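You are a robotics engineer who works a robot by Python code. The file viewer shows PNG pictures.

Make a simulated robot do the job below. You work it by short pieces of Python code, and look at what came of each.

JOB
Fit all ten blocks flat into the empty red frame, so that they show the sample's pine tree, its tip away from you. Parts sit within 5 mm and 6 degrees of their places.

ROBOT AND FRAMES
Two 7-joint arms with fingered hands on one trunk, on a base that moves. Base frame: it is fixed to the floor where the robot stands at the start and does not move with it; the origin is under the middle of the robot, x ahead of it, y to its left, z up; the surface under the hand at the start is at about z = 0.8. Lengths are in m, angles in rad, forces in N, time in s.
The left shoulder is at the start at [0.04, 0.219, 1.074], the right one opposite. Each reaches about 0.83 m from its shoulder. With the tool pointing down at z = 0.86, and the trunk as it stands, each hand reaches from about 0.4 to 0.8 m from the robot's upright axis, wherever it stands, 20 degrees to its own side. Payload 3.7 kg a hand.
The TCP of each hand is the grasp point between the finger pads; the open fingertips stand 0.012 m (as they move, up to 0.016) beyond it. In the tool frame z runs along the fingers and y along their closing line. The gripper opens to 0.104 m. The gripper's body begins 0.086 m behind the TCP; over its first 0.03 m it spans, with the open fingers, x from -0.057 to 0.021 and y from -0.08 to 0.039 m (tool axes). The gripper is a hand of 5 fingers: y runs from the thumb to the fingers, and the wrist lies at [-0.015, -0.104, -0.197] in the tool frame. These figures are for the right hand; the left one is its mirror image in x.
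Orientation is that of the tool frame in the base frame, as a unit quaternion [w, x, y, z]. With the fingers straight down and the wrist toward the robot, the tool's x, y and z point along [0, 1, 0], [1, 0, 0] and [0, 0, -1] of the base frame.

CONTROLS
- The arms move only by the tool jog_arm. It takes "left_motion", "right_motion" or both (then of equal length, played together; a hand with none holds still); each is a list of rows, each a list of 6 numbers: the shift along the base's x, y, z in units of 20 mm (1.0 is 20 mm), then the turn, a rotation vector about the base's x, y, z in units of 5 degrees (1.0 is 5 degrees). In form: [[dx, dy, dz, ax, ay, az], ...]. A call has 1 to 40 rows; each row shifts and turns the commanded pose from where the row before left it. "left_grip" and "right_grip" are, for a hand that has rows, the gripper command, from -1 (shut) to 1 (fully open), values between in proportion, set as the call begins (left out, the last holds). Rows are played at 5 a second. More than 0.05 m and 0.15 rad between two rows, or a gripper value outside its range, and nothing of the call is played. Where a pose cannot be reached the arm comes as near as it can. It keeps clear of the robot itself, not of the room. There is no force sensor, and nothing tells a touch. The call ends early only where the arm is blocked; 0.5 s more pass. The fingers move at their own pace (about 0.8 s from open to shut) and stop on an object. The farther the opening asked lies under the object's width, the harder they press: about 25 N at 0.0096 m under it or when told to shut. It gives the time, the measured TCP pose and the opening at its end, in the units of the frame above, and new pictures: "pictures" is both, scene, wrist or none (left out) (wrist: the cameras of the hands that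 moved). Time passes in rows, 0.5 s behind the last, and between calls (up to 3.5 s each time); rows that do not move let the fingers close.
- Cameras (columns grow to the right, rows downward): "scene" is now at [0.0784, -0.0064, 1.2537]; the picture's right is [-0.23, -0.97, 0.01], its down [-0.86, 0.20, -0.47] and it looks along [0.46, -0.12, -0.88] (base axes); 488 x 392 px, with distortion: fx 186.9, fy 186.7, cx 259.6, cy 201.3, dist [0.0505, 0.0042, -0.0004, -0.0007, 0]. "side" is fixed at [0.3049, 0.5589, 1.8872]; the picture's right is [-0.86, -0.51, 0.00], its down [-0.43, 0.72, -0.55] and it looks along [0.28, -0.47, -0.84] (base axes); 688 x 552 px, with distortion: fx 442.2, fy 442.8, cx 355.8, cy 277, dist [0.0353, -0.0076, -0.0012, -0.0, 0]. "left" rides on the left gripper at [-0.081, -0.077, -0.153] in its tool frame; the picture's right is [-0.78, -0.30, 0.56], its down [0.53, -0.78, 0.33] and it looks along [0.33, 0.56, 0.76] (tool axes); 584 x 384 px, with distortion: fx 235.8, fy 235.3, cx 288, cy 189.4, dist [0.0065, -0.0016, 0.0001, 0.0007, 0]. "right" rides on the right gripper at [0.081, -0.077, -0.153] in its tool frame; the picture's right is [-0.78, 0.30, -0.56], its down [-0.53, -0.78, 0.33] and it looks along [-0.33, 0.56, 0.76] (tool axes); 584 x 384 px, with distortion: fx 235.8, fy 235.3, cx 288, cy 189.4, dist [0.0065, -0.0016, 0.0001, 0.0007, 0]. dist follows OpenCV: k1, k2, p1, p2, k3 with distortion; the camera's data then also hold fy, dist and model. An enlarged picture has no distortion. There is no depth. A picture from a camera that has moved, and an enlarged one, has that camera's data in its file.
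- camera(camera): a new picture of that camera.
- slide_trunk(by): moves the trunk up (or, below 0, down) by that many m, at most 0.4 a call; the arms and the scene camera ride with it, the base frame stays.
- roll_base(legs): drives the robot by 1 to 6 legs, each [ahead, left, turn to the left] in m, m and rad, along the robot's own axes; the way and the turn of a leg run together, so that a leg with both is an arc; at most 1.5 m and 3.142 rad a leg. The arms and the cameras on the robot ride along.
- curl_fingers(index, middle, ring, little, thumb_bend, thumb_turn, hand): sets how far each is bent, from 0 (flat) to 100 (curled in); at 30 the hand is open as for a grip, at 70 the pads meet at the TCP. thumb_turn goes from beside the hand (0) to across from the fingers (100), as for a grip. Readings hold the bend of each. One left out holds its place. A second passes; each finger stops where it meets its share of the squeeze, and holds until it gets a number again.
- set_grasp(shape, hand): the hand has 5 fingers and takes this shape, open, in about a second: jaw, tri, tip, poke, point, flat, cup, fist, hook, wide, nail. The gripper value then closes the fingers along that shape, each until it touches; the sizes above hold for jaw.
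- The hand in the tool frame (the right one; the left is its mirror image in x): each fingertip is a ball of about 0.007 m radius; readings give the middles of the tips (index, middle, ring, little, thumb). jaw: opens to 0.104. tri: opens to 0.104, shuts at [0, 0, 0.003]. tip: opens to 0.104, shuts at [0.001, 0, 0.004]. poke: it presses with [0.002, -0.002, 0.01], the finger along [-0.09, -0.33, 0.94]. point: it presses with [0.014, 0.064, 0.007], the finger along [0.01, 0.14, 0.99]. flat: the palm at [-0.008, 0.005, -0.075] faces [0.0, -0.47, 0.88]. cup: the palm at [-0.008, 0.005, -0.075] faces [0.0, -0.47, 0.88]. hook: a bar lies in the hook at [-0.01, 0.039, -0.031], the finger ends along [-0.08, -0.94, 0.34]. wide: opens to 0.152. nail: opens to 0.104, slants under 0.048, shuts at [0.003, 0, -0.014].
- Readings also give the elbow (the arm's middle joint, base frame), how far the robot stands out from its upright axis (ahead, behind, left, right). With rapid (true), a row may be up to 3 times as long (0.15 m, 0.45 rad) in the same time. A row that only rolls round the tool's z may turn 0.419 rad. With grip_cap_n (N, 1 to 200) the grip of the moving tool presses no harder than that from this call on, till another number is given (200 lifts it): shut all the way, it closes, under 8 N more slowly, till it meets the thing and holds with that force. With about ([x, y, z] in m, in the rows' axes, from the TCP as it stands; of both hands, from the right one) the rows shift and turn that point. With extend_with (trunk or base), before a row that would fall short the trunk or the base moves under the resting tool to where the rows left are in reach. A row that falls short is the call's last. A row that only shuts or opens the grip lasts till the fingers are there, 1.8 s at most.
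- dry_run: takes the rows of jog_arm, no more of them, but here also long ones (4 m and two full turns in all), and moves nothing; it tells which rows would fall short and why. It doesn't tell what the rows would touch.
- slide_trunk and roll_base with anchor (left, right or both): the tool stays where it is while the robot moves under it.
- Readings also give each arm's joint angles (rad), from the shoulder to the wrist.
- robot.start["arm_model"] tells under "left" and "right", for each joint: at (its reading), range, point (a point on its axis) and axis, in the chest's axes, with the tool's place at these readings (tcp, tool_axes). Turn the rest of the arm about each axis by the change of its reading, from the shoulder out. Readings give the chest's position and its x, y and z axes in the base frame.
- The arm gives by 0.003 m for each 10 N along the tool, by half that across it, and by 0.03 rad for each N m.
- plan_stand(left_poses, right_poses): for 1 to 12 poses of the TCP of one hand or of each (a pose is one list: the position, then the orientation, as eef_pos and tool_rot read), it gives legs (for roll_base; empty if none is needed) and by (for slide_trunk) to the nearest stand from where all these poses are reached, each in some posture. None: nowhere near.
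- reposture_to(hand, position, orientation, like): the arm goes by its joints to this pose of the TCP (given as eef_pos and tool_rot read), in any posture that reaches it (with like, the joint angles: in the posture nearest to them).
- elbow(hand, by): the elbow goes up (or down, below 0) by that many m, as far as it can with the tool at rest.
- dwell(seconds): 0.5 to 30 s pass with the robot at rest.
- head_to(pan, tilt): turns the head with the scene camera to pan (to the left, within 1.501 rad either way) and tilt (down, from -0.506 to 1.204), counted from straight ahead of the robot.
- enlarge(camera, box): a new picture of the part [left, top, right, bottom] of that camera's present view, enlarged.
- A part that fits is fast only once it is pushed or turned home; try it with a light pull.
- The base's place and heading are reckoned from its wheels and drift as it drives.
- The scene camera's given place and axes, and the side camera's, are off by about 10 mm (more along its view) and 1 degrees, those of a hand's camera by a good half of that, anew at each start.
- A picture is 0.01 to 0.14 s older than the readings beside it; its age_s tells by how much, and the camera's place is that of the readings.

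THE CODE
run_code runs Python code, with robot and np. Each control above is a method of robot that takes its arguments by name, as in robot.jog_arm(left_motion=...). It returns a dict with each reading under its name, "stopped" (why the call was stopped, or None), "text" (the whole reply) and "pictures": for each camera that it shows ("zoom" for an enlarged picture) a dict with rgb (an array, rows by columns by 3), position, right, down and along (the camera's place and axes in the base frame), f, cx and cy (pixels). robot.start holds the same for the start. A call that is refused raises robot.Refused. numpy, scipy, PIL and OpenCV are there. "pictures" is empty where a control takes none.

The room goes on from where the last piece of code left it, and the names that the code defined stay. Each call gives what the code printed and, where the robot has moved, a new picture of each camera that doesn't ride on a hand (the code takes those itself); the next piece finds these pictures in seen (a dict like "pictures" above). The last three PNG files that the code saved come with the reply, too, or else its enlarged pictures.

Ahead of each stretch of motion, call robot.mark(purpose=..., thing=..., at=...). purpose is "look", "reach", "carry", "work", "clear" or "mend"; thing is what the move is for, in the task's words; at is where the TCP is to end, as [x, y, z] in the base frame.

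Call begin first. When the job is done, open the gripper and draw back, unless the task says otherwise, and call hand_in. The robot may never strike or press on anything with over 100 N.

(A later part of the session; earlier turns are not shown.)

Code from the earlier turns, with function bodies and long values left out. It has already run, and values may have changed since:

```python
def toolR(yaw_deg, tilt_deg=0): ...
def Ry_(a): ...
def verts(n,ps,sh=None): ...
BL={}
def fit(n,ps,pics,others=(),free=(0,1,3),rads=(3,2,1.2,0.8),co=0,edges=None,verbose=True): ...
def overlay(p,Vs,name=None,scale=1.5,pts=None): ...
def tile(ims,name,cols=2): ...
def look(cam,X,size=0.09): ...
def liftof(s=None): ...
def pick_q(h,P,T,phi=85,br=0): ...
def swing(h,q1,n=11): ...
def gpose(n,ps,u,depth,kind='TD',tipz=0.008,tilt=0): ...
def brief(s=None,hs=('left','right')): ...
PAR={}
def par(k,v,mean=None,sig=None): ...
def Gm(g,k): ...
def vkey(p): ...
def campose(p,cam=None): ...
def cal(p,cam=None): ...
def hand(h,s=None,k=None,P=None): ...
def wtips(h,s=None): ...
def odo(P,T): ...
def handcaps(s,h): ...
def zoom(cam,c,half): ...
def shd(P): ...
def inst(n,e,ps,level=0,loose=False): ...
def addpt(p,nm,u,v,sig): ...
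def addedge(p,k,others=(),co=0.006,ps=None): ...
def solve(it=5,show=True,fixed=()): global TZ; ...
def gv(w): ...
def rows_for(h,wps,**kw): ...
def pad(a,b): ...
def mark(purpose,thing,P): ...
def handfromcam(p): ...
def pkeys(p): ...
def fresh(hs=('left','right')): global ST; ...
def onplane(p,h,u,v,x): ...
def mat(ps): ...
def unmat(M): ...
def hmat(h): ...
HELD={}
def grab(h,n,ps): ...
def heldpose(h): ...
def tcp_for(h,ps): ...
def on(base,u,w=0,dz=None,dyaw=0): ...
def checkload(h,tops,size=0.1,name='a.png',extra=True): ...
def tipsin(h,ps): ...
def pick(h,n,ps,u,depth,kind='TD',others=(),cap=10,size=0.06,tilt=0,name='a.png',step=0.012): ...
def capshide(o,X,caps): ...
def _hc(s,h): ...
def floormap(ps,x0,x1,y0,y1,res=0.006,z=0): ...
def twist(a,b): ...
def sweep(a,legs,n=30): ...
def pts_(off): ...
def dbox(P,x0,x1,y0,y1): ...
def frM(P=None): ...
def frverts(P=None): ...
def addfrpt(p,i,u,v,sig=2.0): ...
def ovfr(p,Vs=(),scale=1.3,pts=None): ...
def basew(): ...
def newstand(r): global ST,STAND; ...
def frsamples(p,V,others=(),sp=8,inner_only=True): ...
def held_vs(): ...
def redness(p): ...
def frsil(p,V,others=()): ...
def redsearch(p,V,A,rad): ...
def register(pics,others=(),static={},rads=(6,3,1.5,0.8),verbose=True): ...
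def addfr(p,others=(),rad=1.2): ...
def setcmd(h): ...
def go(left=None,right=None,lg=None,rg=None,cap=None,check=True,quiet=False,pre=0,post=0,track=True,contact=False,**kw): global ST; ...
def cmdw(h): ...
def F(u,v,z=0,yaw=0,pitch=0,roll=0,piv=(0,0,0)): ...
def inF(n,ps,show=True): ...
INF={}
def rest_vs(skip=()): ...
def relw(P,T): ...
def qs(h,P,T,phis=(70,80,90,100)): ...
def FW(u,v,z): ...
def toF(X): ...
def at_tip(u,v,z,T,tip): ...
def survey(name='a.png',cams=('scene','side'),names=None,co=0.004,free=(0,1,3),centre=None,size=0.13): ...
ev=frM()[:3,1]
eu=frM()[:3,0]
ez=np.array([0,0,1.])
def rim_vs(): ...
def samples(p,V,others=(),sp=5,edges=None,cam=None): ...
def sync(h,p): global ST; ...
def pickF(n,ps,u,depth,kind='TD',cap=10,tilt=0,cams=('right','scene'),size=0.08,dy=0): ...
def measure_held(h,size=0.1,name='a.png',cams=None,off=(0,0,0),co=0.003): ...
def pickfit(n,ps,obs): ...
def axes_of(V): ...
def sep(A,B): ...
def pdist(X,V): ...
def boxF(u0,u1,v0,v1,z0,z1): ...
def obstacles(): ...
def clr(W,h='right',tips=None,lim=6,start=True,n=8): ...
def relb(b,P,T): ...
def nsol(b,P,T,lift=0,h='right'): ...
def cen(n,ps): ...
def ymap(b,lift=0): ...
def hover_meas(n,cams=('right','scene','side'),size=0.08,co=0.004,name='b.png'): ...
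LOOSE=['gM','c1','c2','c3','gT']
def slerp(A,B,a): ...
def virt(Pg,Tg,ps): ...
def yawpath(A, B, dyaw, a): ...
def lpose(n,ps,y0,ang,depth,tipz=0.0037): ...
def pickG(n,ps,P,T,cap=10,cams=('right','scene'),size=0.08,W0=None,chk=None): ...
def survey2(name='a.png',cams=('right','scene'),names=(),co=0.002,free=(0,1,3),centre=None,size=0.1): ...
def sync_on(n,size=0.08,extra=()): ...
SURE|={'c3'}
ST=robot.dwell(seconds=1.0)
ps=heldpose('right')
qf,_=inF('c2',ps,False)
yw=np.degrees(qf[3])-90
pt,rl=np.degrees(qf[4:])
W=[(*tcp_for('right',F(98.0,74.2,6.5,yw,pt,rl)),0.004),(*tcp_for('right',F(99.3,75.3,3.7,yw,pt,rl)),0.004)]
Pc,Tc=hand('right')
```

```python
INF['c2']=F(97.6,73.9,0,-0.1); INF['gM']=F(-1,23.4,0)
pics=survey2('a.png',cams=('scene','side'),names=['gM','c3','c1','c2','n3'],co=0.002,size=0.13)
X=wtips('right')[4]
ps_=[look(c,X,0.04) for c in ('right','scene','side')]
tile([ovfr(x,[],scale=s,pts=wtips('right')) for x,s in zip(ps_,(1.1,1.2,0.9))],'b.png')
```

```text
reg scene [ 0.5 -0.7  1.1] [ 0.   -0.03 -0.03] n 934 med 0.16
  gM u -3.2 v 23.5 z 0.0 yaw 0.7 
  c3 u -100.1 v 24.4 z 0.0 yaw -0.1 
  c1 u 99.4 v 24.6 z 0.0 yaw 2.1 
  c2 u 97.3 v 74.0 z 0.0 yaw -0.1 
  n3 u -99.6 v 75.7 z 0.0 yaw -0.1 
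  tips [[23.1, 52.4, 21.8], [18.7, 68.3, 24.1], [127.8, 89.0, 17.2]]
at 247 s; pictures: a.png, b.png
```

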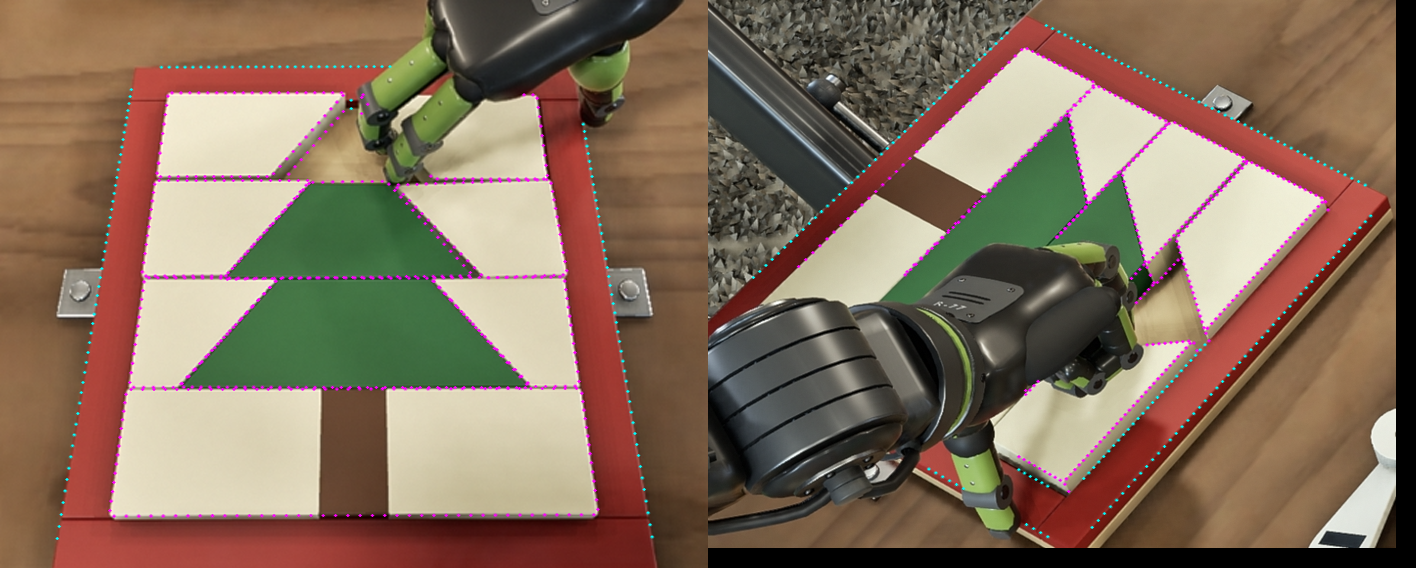

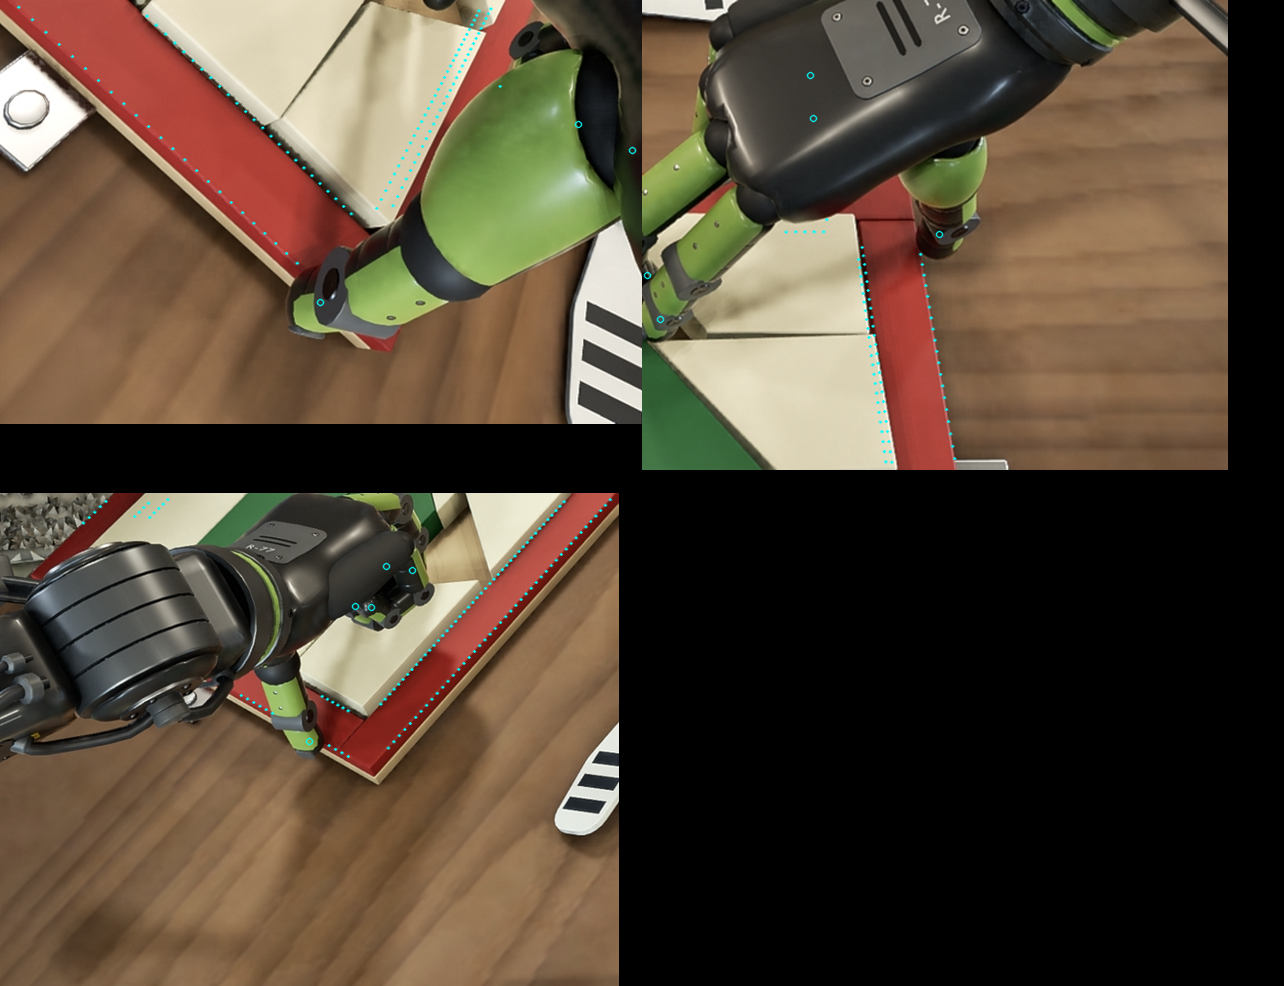

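```python
pics=survey2('a.png',cams=('right','scene'),names=['c2'],centre=FW(55,70,15),co=0.001); setcmd('right')
Pc,Tc=hand('right'); yw=np.degrees(np.arctan2(Tc[1,1],Tc[0,1])); Rf=frM()[:3,:3]
Tp=Rf@Ry_(np.radians(-4.5))@Rf.T@toolR(yw); md=np.array([-0.0086,0.0587,0.0037]); tipsO=[[0.0087,0.0587,0.0023],md,[0.001,-0.059,0.0015]]
W=[(Pc+0.010*ez,Tc,0.010),(*at_tip(6.5,76,28,Tp,md),0.012),(*at_tip(6.5,76,13.5,Tp,md),0.008)]
clr(W+[at_tip(14,80,13.5,Tp,md)],tips=tipsO,lim=9); print(toF(W[-1][0]+np.array(tipsO)@Tp.T).round(1))
```

```text
reg right [ 0.2 -1.6  0.3] [-0.12  0.1  -0.09] n 932 med 0.25
reg scene [-0.6 -0.   0.9] [ 0.09  0.07 -0.12] n 1210 med 0.18
  c2 u 97.3 v 74.1 z 0.0 yaw -0.1 
  tips [[22.7, 52.4, 22.0], [18.3, 68.3, 24.3], [127.3, 89.1, 17.6]]
 leg 1 th/rimR 1.5 idx/gM 2.9 idx/c1 5.0 th/rimF 7.7
 leg 2 mid/c2 8.3
 leg 3 mid/c2 3.7 idx/gM 4.1 mid/floor 6.5 idx/floor 8.3 th/rimR 8.7 th/rimF 8.7 idx/c1 8.8
 leg 4 mid/c2 -4.7 idx/c2 1.6 idx/gM 4.6 mid/floor 6.5 idx/floor 8.3 th/rimR 8.7 th/rimF 8.7 idx/c1 8.8
[[ 11.1  59.4  15.3]
 [  6.5  76.   13.5]
 [121.8  99.   24.8]]
at 247 s; pictures: a.png
```

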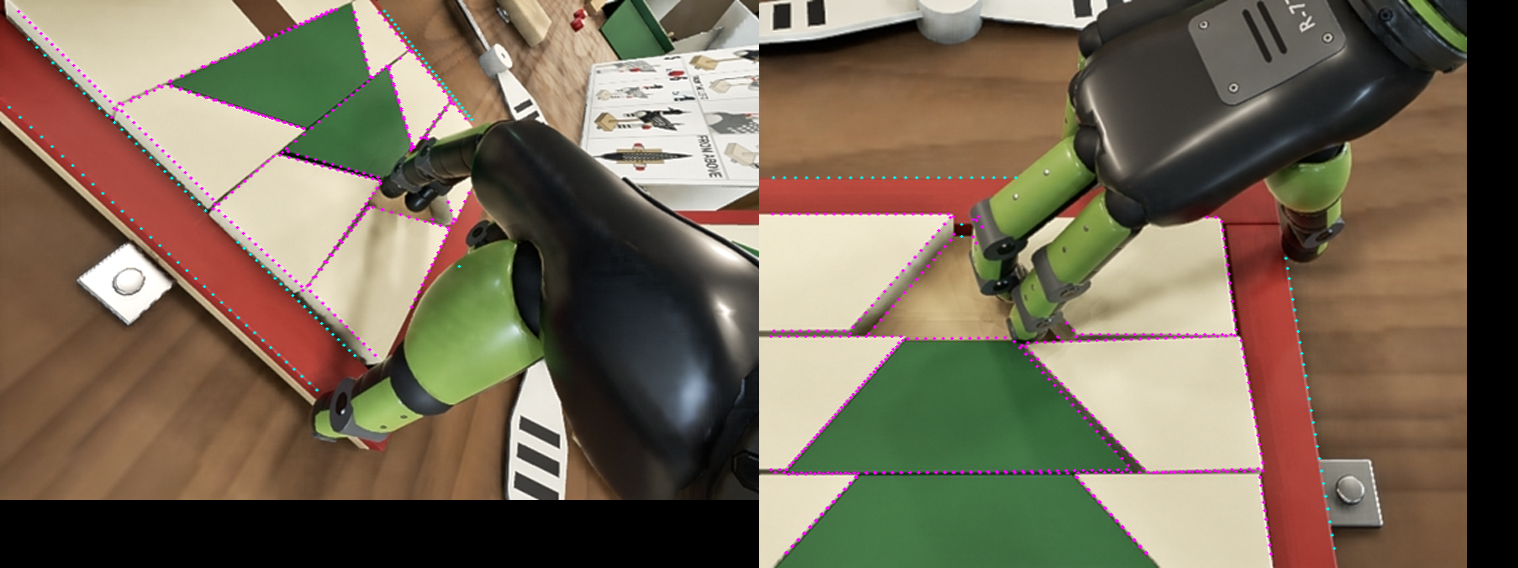

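```python
mark('work','cream block c2',at_tip(14,80,13.5,Tp,md)[0])
go(right=[(Pc+0.011*ez+0.001*ev,Tc,0.011),(*at_tip(9,75,30,Tp,md),0.012)],rg=1.0,track=False)
setcmd('right')
pics=survey2('a.png',cams=('right','scene','side'),names=['c2','gM','c1'],centre=FW(45,55,15),co=0.001)
```

```text
right [0.9694 0.1148 0.8447] yaw -75.9 z [ 0.001  0.088 -0.996] w 0.0982 q [ 1.56  0.76 -1.63  1.99  1.91 -1.07 -0.71] el [1.05 0.46 1.07]
   tips [[9.2, 58.3, 3.3], [-9.6, 59.6, 4.2], [0.5, -59.7, 0.9]] [30.0, 30.0, 95.0, 96.0, 34.0, 97.0]
t 248.5 stopped None base [1.3284, 0.0299, 3.112] chest [1.3257, 0.029, 1.073]
   right off its command [ 0.8 -0.8 -3. ] [ 0.56  0.08 -0.01]
reg right [ 0.9 -2.  -0.3] [ 0.01  0.04 -0.14] n 819 med 0.25
reg scene [-0.3 -0.5  1.3] [ 0.04  0.04 -0.09] n 967 med 0.16
  c2 u 97.3 v 74.0 z 0.0 yaw -0.2 
  gM u -3.0 v 23.6 z 0.0 yaw 0.6 
  c1 u 99.4 v 24.5 z 0.0 yaw 2.1 
  tips [[11.8, 56.8, 28.3], [5.4, 74.5, 26.9], [122.1, 97.7, 40.6]]
at 248 s; pictures: scene, side, a.png
```

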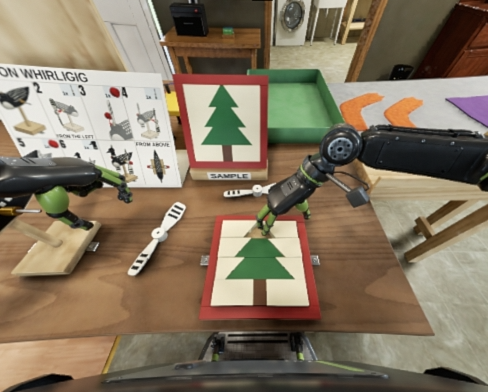

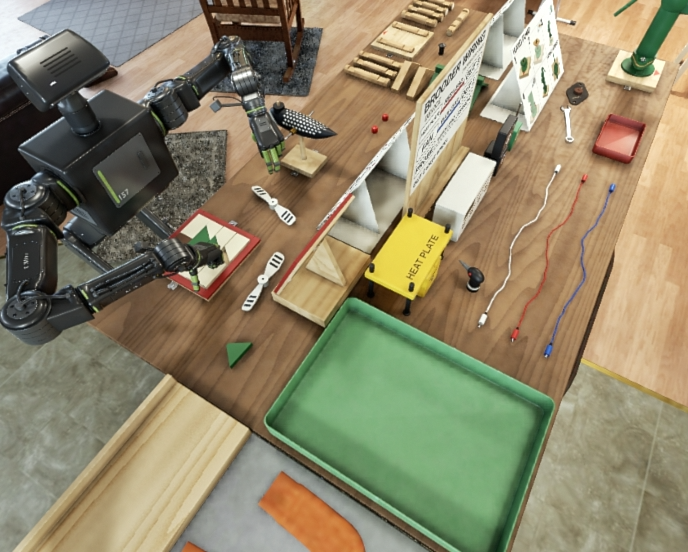

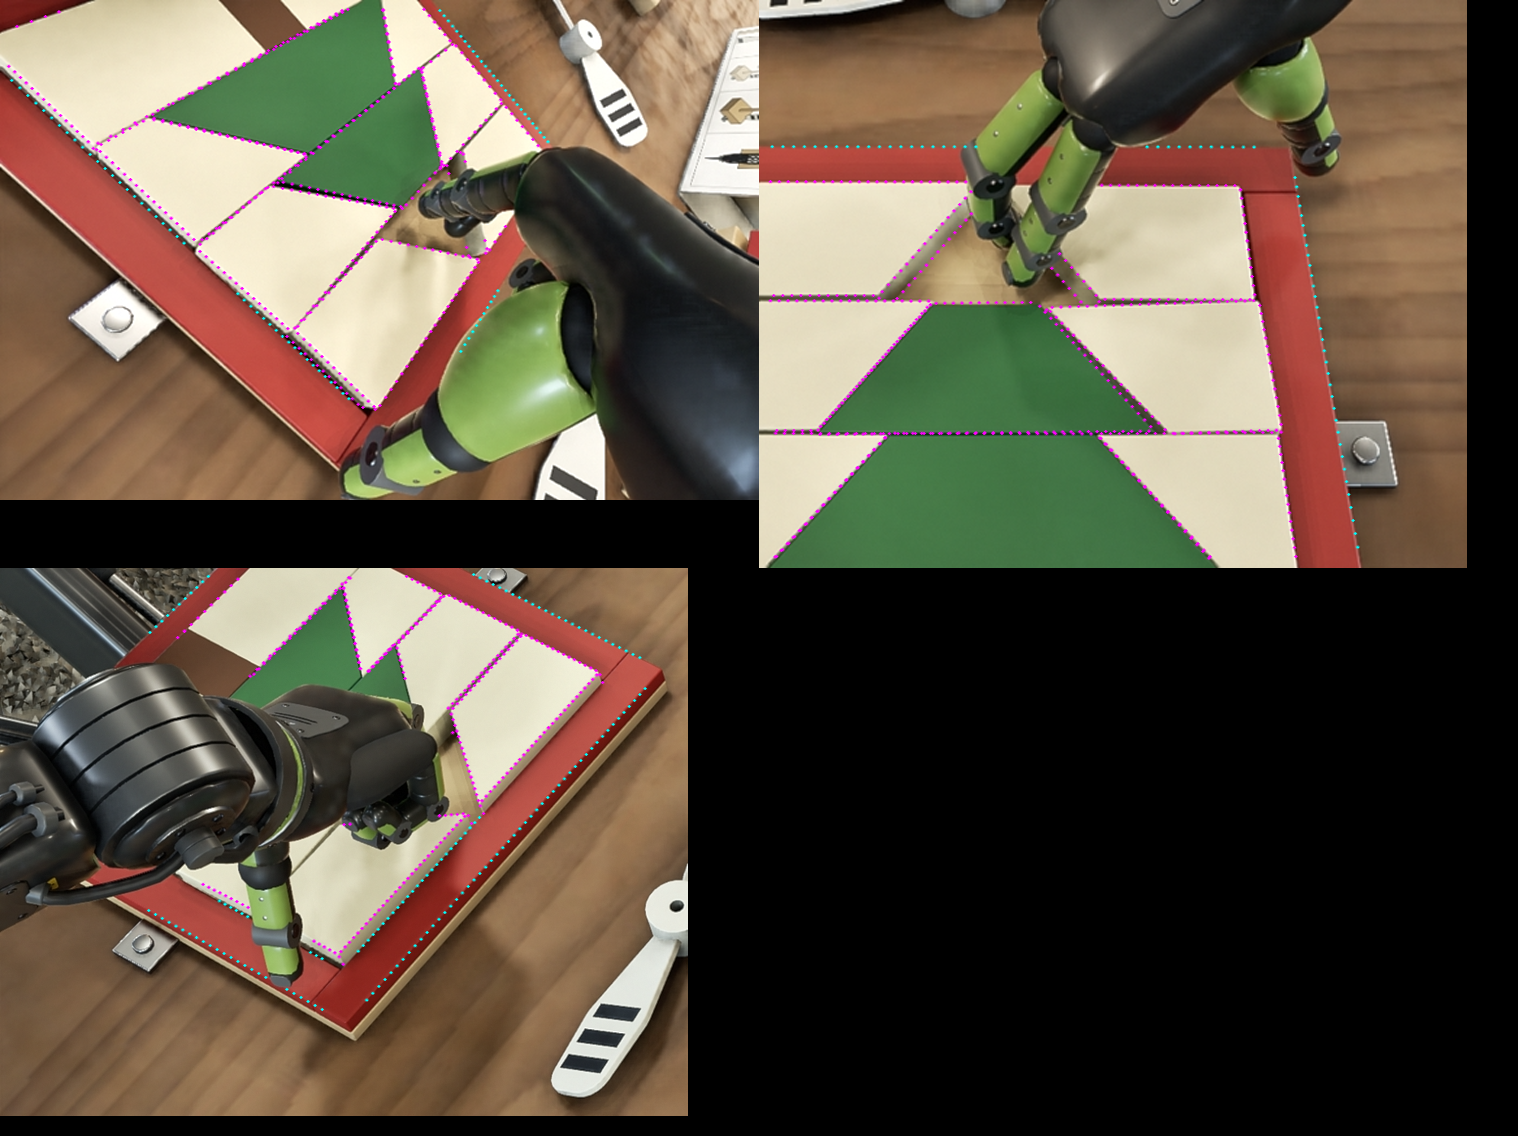

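```python
md=np.array(ST['right_fingertips'][1]); Pc,Tc=hand('right')
W=[(*at_tip(5.8,76.5,20,Tc,md),0.008),(*at_tip(6.5,77,13.8,Tc,md),0.007),(*at_tip(13.8,80.3,13.8,Tc,md),0.003)]
clr(W,lim=8); go(right=W,track=False,contact=True)
INF['c2']=F(99.8,75.3,0)
pics=survey2('a.png',cams=('right','scene','side'),names=['c2'],centre=FW(45,55,15),co=0.002); inF('c2',INF['c2']);
```

```text
leg 1 mid/c2 4.3 idx/gM 4.3
 leg 2 mid/c2 3.0 idx/gM 3.8 mid/floor 6.8 idx/c1 7.8
 leg 3 mid/c2 -4.8 idx/c2 0.8 idx/gM 4.4 mid/floor 6.8 idx/c1 7.8
right [0.9643 0.1223 0.8323] yaw -75.9 z [ 0.     0.085 -0.996] w 0.0982 q [ 1.52  0.77 -1.64  1.97  1.9  -1.07 -0.76] el [1.06 0.46 1.06]
   tips [[9.2, 58.3, 3.3], [-9.0, 59.8, 4.2], [0.5, -59.7, 0.9]] [30.0, 30.0, 95.0, 96.0, 34.0, 97.0]
t 249.7 stopped None base [1.3284, 0.03, 3.112] chest [1.3259, 0.0292, 1.073]
   right off its command [ 0.3 -0.8  0.6] [-0.13  0.04  0.1 ]
reg right [ 0.7 -1.2 -0.2] [ 0.    0.04 -0.08] n 1043 med 0.20
reg scene [-0.  0.  1.] [ 0.09  0.02 -0.07] n 1293 med 0.12
  c2 u 100.1 v 74.8 z 0.0 yaw -0.5 
  tips [[19.7, 62.7, 15.7], [13.3, 79.8, 14.3], [130.1, 103.7, 27.7]]
  c2 in frame: uvz [100.1  74.8   0. ] yaw -0.5 pitch,roll [0. 0.] bottom corners [[42.3, 50.7, 0.0], [99.9, 50.2, 0.0], [100.3, 99.4, 0.0], [5.7, 100.2, 0.0]]
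at 250 s; pictures: scene, side, a.png
```

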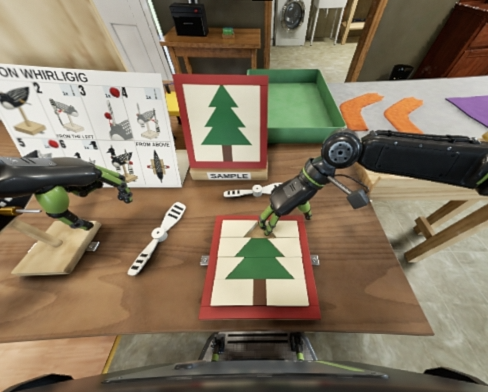

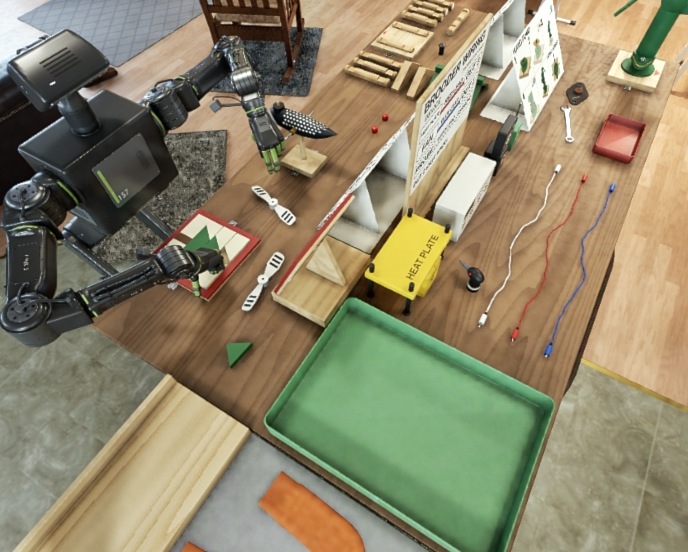

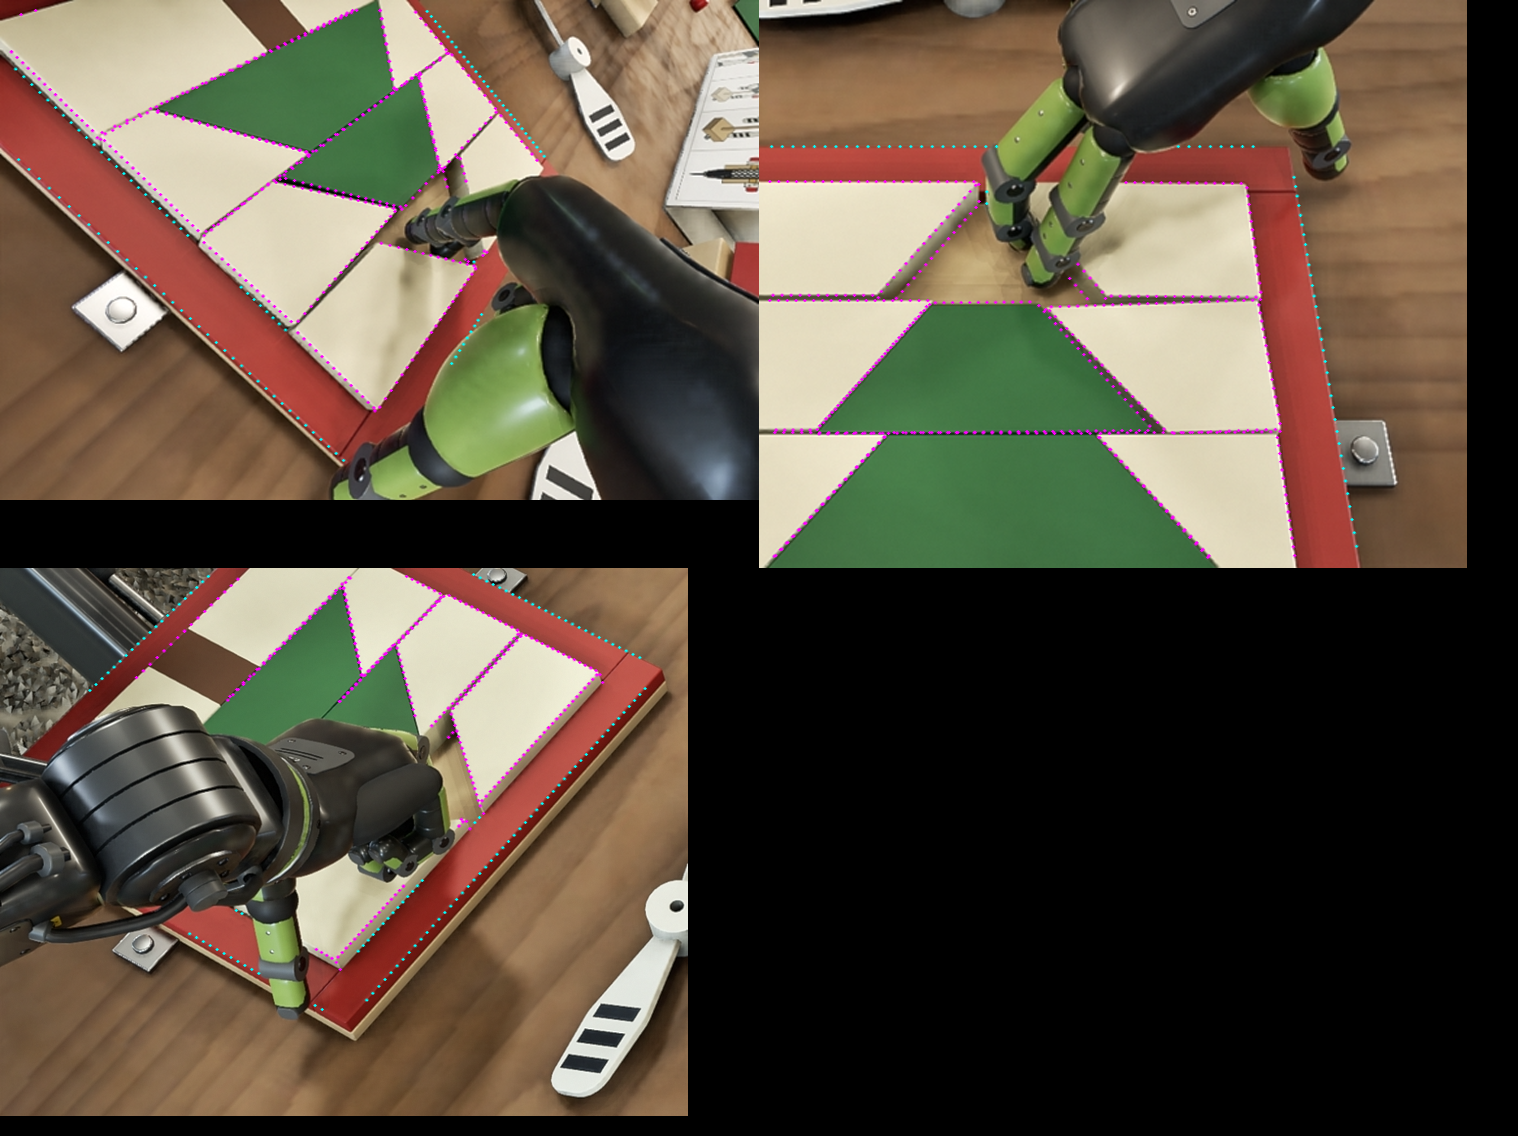

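```python
SURE|={'c2'}
Pg,Tg=gpose('gT',BL['gT'],0,0.004,'TU',tipz=0.0037); Pc,Tc=hand('right')
P1=Pc-0.004*eu-0.002*ev+0.006*ez; P2=P1+0.014*ez; P3=Pc+0.04*ez+0.01*eu+0.012*ev
go_W=[(P1,Tc,0.008),(P2,Tc,0.015)]
clr(go_W); mark('reach','green block gT',Pg)
go(right=go_W,track=False,quiet=True)
Ph=Pg+[0,0,0.022]
W=[(P3,yawpath(Tc,Tg,-108,0.08),0.028),(Ph+[0.025,-0.015,0.025],yawpath(Tc,Tg,-108,0.97),0.035),(Ph,Tg,0.02)]
clr(W); go(right=W,rg=gv(0.058),track=False)
pics=survey2('a.png',cams=('scene','side'),names=['gM','c3','c1','c2','n3'],co=0.001,size=0.13)
p=sync_on('gT'); ph=look('scene',verts('gT',BL['gT']).mean(0),0.07); psd=look('side',verts('gT',BL['gT']).mean(0),0.07)
tile([overlay(x,[verts('gT',BL['gT'])],scale=s,pts=wtips('right')) for x,s in ((p,1.2),(ph,1.3),(psd,0.95))],'b.png')
```

```text
leg 1 mid/c2 -0.5 idx/c2 4.6
 leg 2 mid/c2 4.5
 leg 1 
 leg 2 
 leg 3 
right [0.7734 0.261  0.8383] yaw 173.5 z [-0.004  0.002 -1.   ] w 0.0578 q [ 1.59  0.84 -1.74  1.79  0.94 -1.13  1.21] el [1.07 0.48 1.08]
   tips [[9.2, 35.2, 4.4], [-8.4, 36.0, 3.9], [0.0, -36.7, 3.1]] [47.0, 48.0, 95.0, 96.0, 48.0, 100.0]
t 255.1 stopped None base [1.3284, 0.03, 3.112] chest [1.3242, 0.0306, 1.0774]
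   right off its command [ 0.5  1.  -0.6] [0.26 0.32 0.05]
reg scene [ 0.4 -1.   1.2] [-0.03 -0.03 -0.05] n 1001 med 0.21
  gM u -2.8 v 23.4 z 0.0 yaw 0.5 
  c3 u -100.1 v 24.5 z 0.0 yaw -0.1 
  c1 u 99.3 v 24.7 z 0.0 yaw 2.1 
  c2 u 100.0 v 75.0 z 0.0 yaw -0.4 
  n3 u -99.6 v 75.7 z 0.0 yaw -0.1 
  tips [[199.7, 319.1, 24.4], [217.3, 318.5, 25.0], [203.1, 246.7, 25.4]]
sync [-0.1  0.7 -2.8] [ 0.01  0.02 -0.01] tips [[7.7, -32.8, 34.3], [-9.9, -33.6, 34.8], [-1.6, 39.1, 35.2]]
at 255 s; pictures: scene, side, a.png, b.png
```

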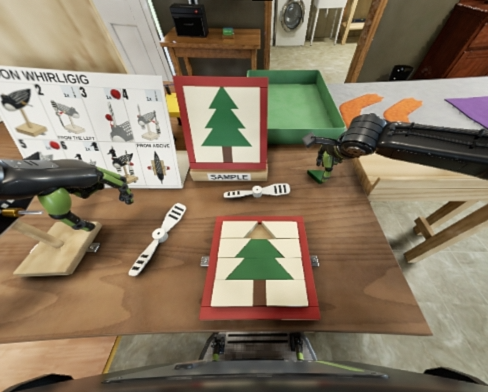

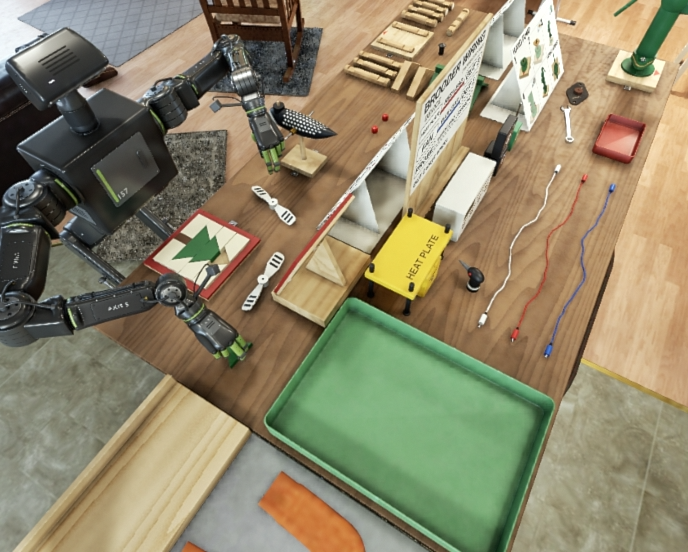

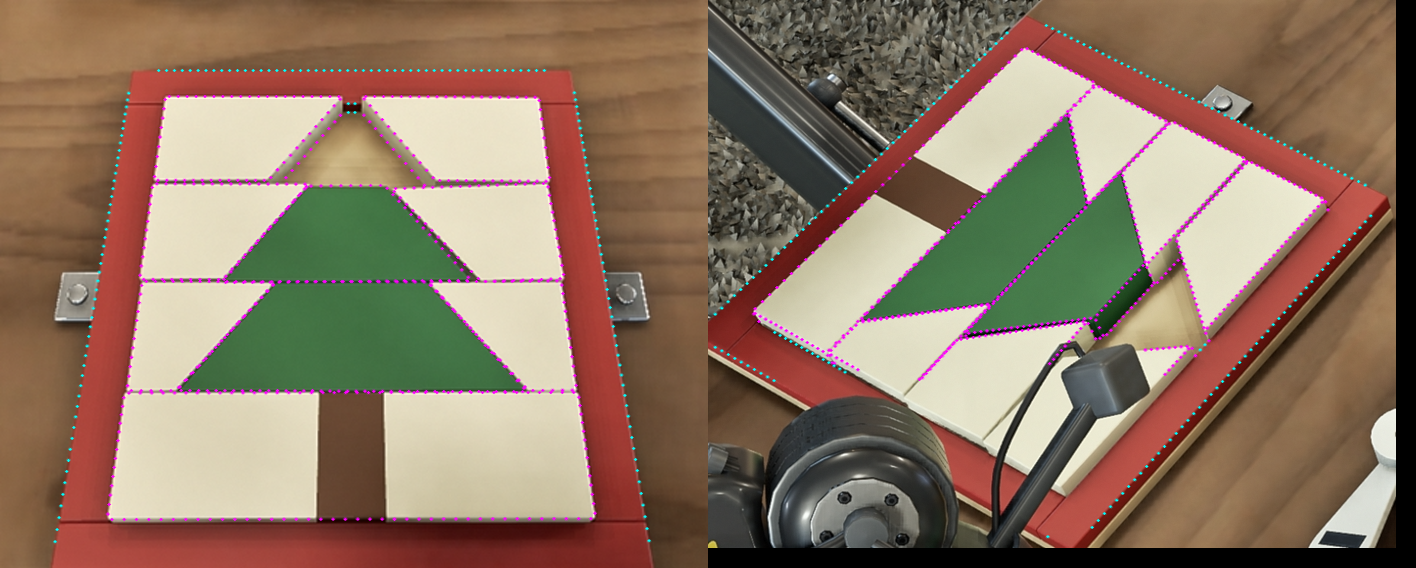

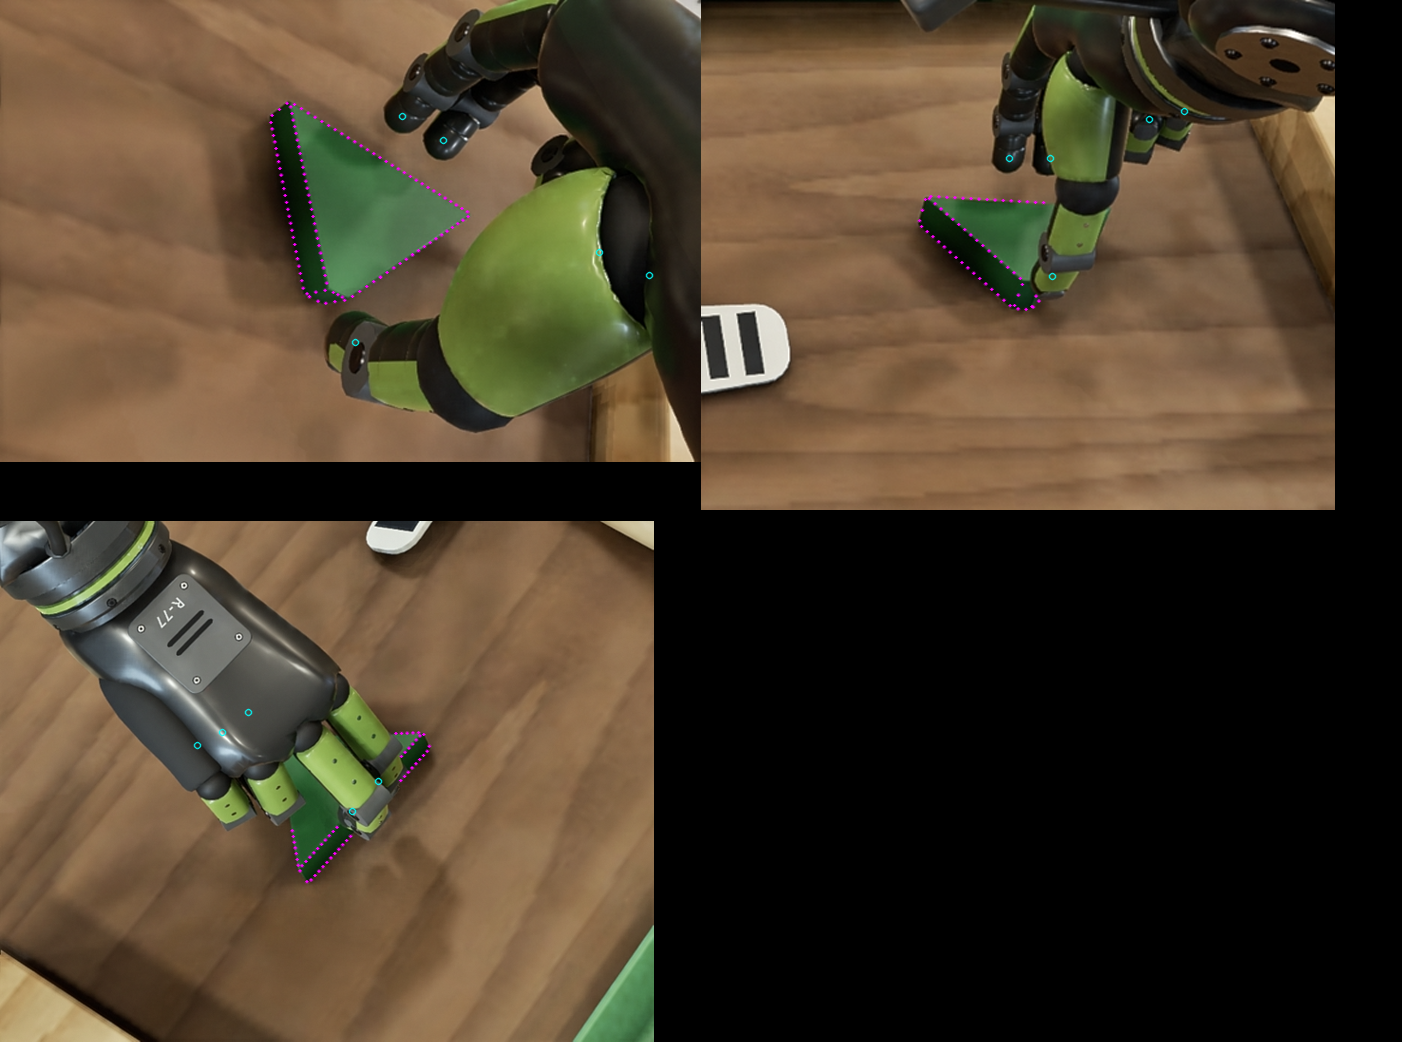

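```python
Pg,Tg=gpose('gT',BL['gT'],0,0.0038,'TU',tipz=0.0037); Pg=Pg+0.0005*Tg[:,1]
go(right=[(Pg+[0,0,0.007],Tg,0.015),(Pg,Tg,0.007)],track=False)
p=sync_on('gT',0.06); v_=PAR[pkeys(p)[-1]].copy()
X=wtips('right')[4]; ph=look('scene',X,0.04); 
stat={k:INF[k] for k in SURE}; register([look('scene',verts('gT',BL['gT']).mean(0),0.07),look('scene',frM()[:3,3],0.14)],[],static={**stat,'gT':BL['gT']})
tile([overlay(x,[verts('gT',BL['gT'])],scale=s,pts=wtips('right')) for x,s in ((p,1.4),(ph,1.5))],'b.png')
```

```text
right [0.771  0.2584 0.818 ] yaw 173.6 z [-0.004 -0.004 -1.   ] w 0.0578 q [ 1.55  0.83 -1.74  1.76  0.9  -1.09  1.24] el [1.07 0.48 1.07]
   tips [[9.2, 35.2, 4.4], [-8.4, 36.0, 3.9], [0.0, -36.7, 3.1]] [47.0, 48.0, 95.0, 96.0, 48.0, 100.0]
t 256.0 stopped None base [1.3284, 0.03, 3.112] chest [1.3242, 0.0305, 1.0774]
   right off its command [ 1.3 -0.2  0.1] [0.01 0.5  0.22]
sync [-0.9  1.3 -2.5] [0.   0.02 0.  ] tips [[10.7, -34.3, 13.2], [-6.9, -35.2, 13.7], [1.3, 37.6, 14.1]]
reg scene [ 0.2 -0.5  1.1] [ 0.02  0.01 -0.06] n 894 med 0.13
at 256 s; pictures: scene, side, b.png
```

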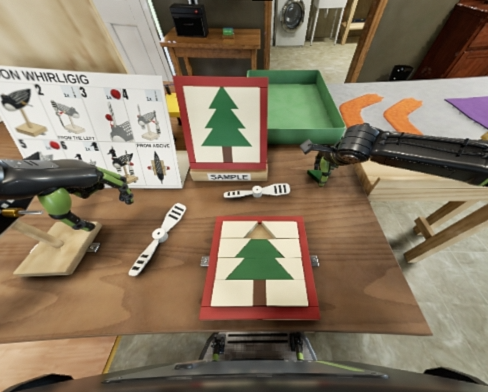

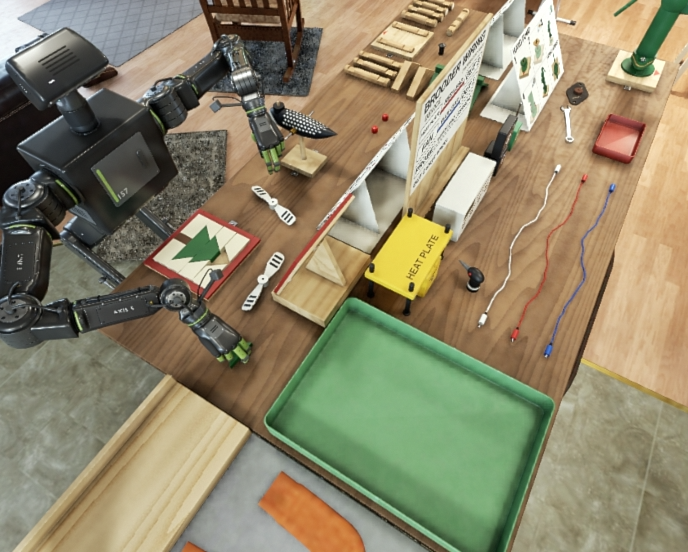

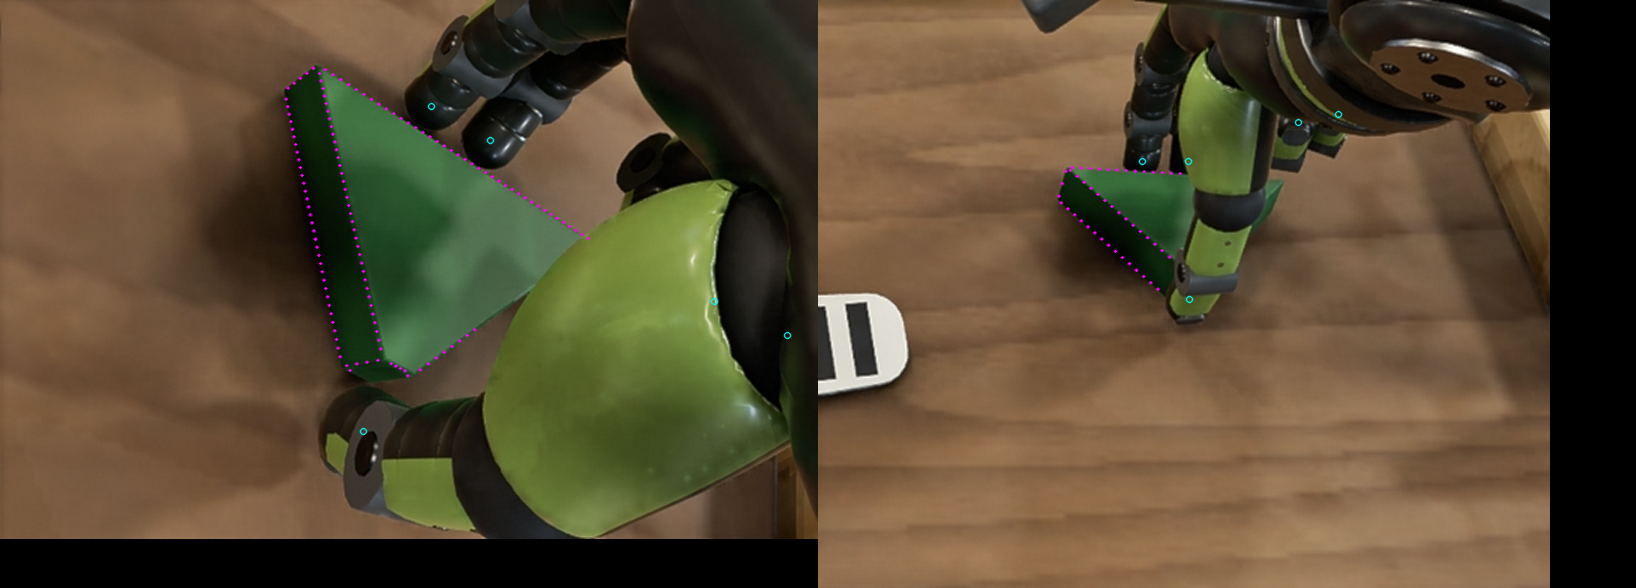

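```python
go(right=[],rg=-1,cap=10,post=1)
pics=[look(c,verts('gT',BL['gT']).mean(0),0.06) for c in ('right','scene','side')]
PAR[pkeys(pics[0])[-1]][:]=v_; sync('right',pics[0])
register([pics[1],look('scene',frM()[:3,3],0.14)],[verts('gT',BL['gT'])],static=stat)
q=fit('gT',BL['gT'],pics,[],co=0.003,rads=(2,1.2,0.8)); print(((q-BL['gT'])[:2]*1000).round(1),(tipsin('right',q)*1000).round(1).tolist())
tile([overlay(x,[verts('gT',q)],scale=s,pts=wtips('right')) for x,s in zip(pics,(1.2,1.3,0.95))],'b.png')
```

```text
right [0.771  0.2587 0.8179] yaw 173.6 z [-0.004 -0.004 -1.   ] w 0.0438 q [ 1.55  0.83 -1.74  1.76  0.9  -1.09  1.24] el [1.07 0.48 1.07]
   tips [[9.3, 28.7, 4.8], [-8.6, 29.3, 3.1], [-0.1, -31.1, 2.7]] [53.0, 53.0, 100.0, 100.0, 53.0, 100.0]
t 257.7 stopped None base [1.3284, 0.03, 3.112] chest [1.3241, 0.0305, 1.0774]
reg scene [ 0.4 -0.8  1.2] [-0.01 -0.02 -0.04] n 838 med 0.13
gT [0.8216 0.309  0.8016] [-5.3  0.  -0. ]  right n113/133 med0.12 scene n51/57 med0.15 side n42/42 med0.09
[ 0.5 -0.5] [[10.5, -28.3, 12.7], [-7.4, -29.2, 14.3], [0.2, 31.4, 14.5]]
at 258 s; pictures: scene, side, b.png
```

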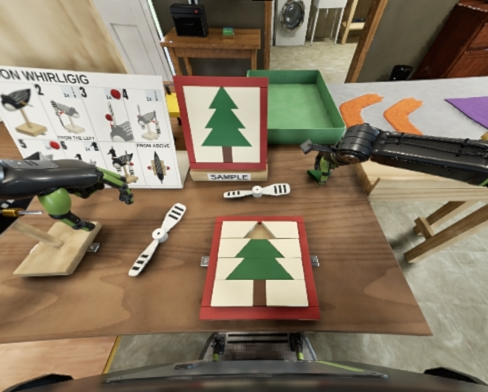

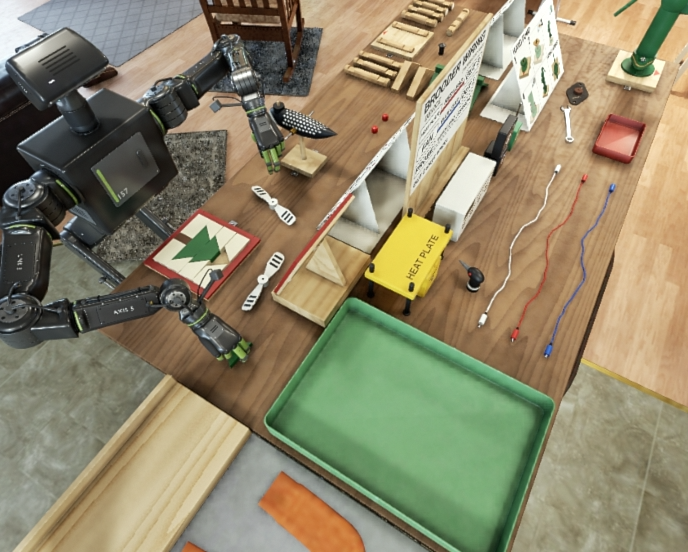

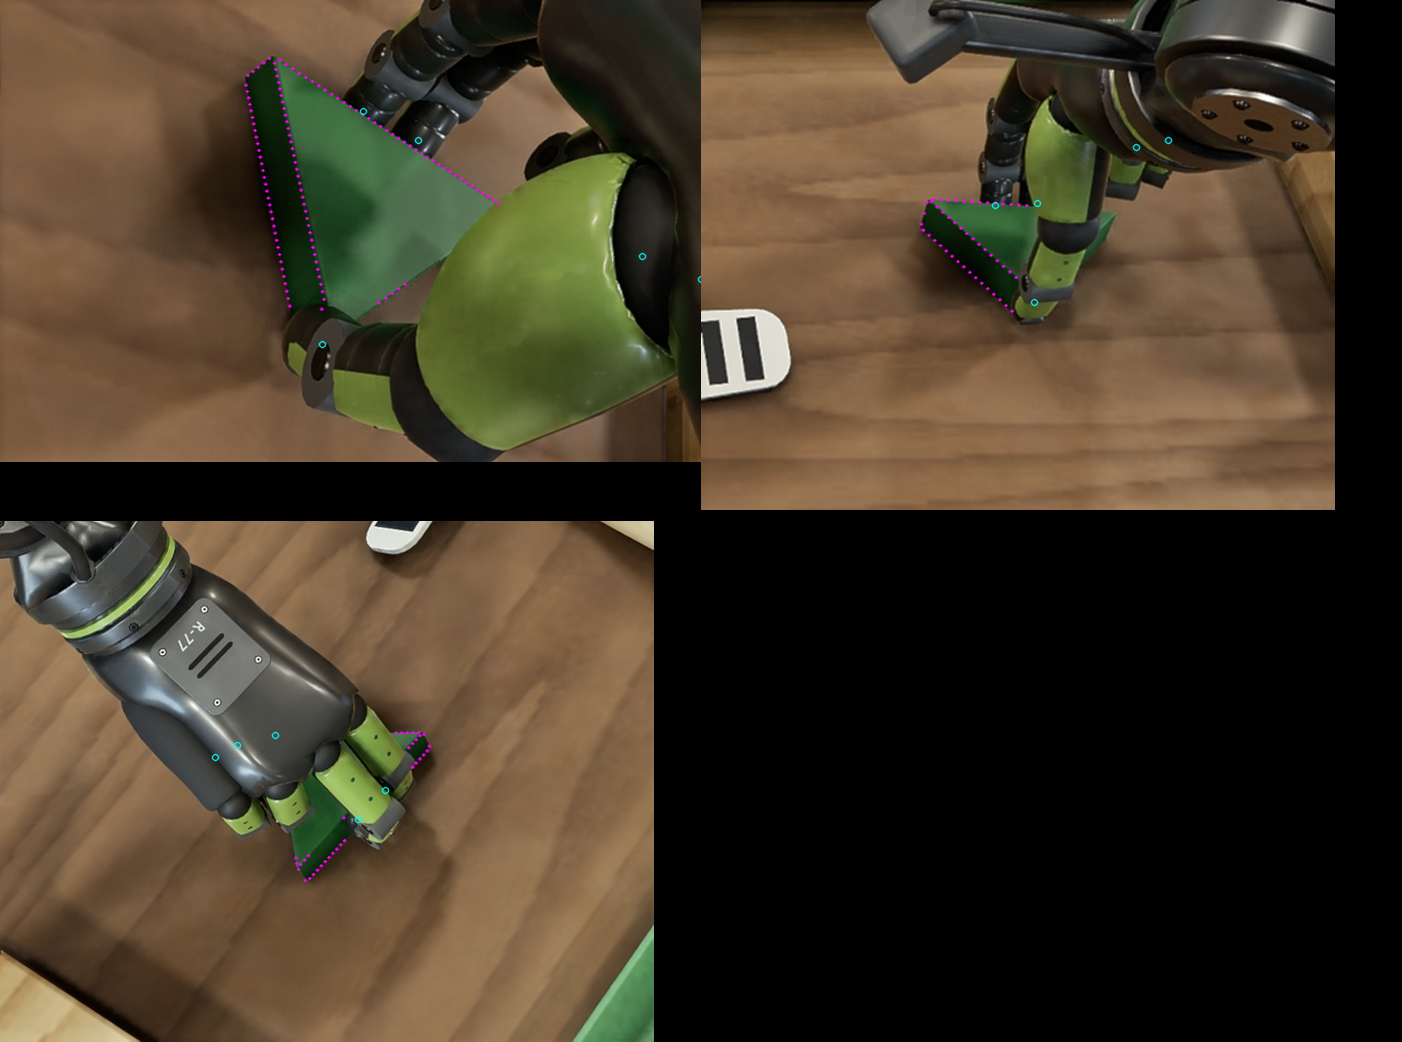

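```python
grab('right','gT',q); LOOSE.remove('gT')
Pc,Tc=hand('right'); P2,T2=tcp_for('right',F(6,78,40,0,-3))
W=[(Pc+[0,0,0.016],Tc,0.016),(Pc+[0.008,-0.002,0.042],yawpath(Tc,T2,185,0.05),0.03),((Pc+P2)/2+[0.02,0.025,0.03],yawpath(Tc,T2,185,0.53),0.04),(P2,T2,0.04),(*tcp_for('right',F(0.3,74.5,28,0,-4)),0.014),(*tcp_for('right',F(0.2,74.3,23.5,0,-4)),0.006)]
clr(W+[tcp_for('right',F(0.2,74.3,10.2,0,-4))]); print(len(rows_for('right',W,ang=8.5)))
mark('carry','green block gT',tcp_for('right',F(0.2,74.3,10.2,0,-4))[0])
go(right=W,track=False,ang=8.5)
q,pics=measure_held('right',size=0.09)
```

```text
leg 1 
 leg 2 
 leg 3 
 leg 4 
 leg 5 
 leg 6 blk/n3 4.8 blk/c2 4.8
 leg 7 idx/gM 0.8 blk/c3 0.8 blk/c2 1.3 blk/rimF 1.4 blk/n3 1.5 blk/gM 1.6 mid/gM 2.5 blk/c1 2.7 th/c2 2.8 th/n3 3.0 idx/c1 5.1
27
right [0.9697 0.05   0.8513] yaw -1.3 z [ 0.073 -0.001 -0.997] w 0.0439 q [ 1.47  0.2  -1.55  1.42  2.15 -1.79 -1.86] el [0.98 0.3  1.05]
   tips [[9.3, 28.7, 4.8], [-8.6, 29.3, 3.1], [-0.1, -31.1, 2.7]] [53.0, 53.0, 100.0, 100.0, 54.0, 100.0]
t 264.3 stopped None base [1.3284, 0.03, 3.112] chest [1.3235, 0.0285, 1.0806]
   right off its command [-0.2  0.1  2.2] [-0.07 -0.3  -0.12]
reg right [ 1.  -0.3  0.6] [-0.06  0.11 -0.13] n 758 med 0.12
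reg scene [-0.1 -0.2  1.1] [ 0.07  0.02 -0.09] n 1299 med 0.16
gT [1.0261 0.1061 0.8358] [179.7  -2.9  -0.3]  right n103/108 med0.12 scene n48/51 med0.09 side n9/10 med0.05
  vs expected [-1.1  0.7  1.3] [-0.1  1.  -0.6]
  gT in frame: uvz [ 0.3 79.  26.2] yaw -0.4 pitch,roll [-2.9 -0.3] bottom corners [[-40.8, 54.7, 27.3], [41.1, 54.2, 27.7], [4.2, 103.5, 25.0], [-3.3, 103.5, 25.0]]
  tips in block [[10.0, -29.1, 11.6], [-7.9, -30.0, 13.5], [-0.4, 30.5, 12.5]] in frame [[10.1, 50.4, 39.4], [-7.8, 49.7, 41.2], [0.0, 110.1, 37.2]]
at 264 s; pictures: scene, side, a.png
```

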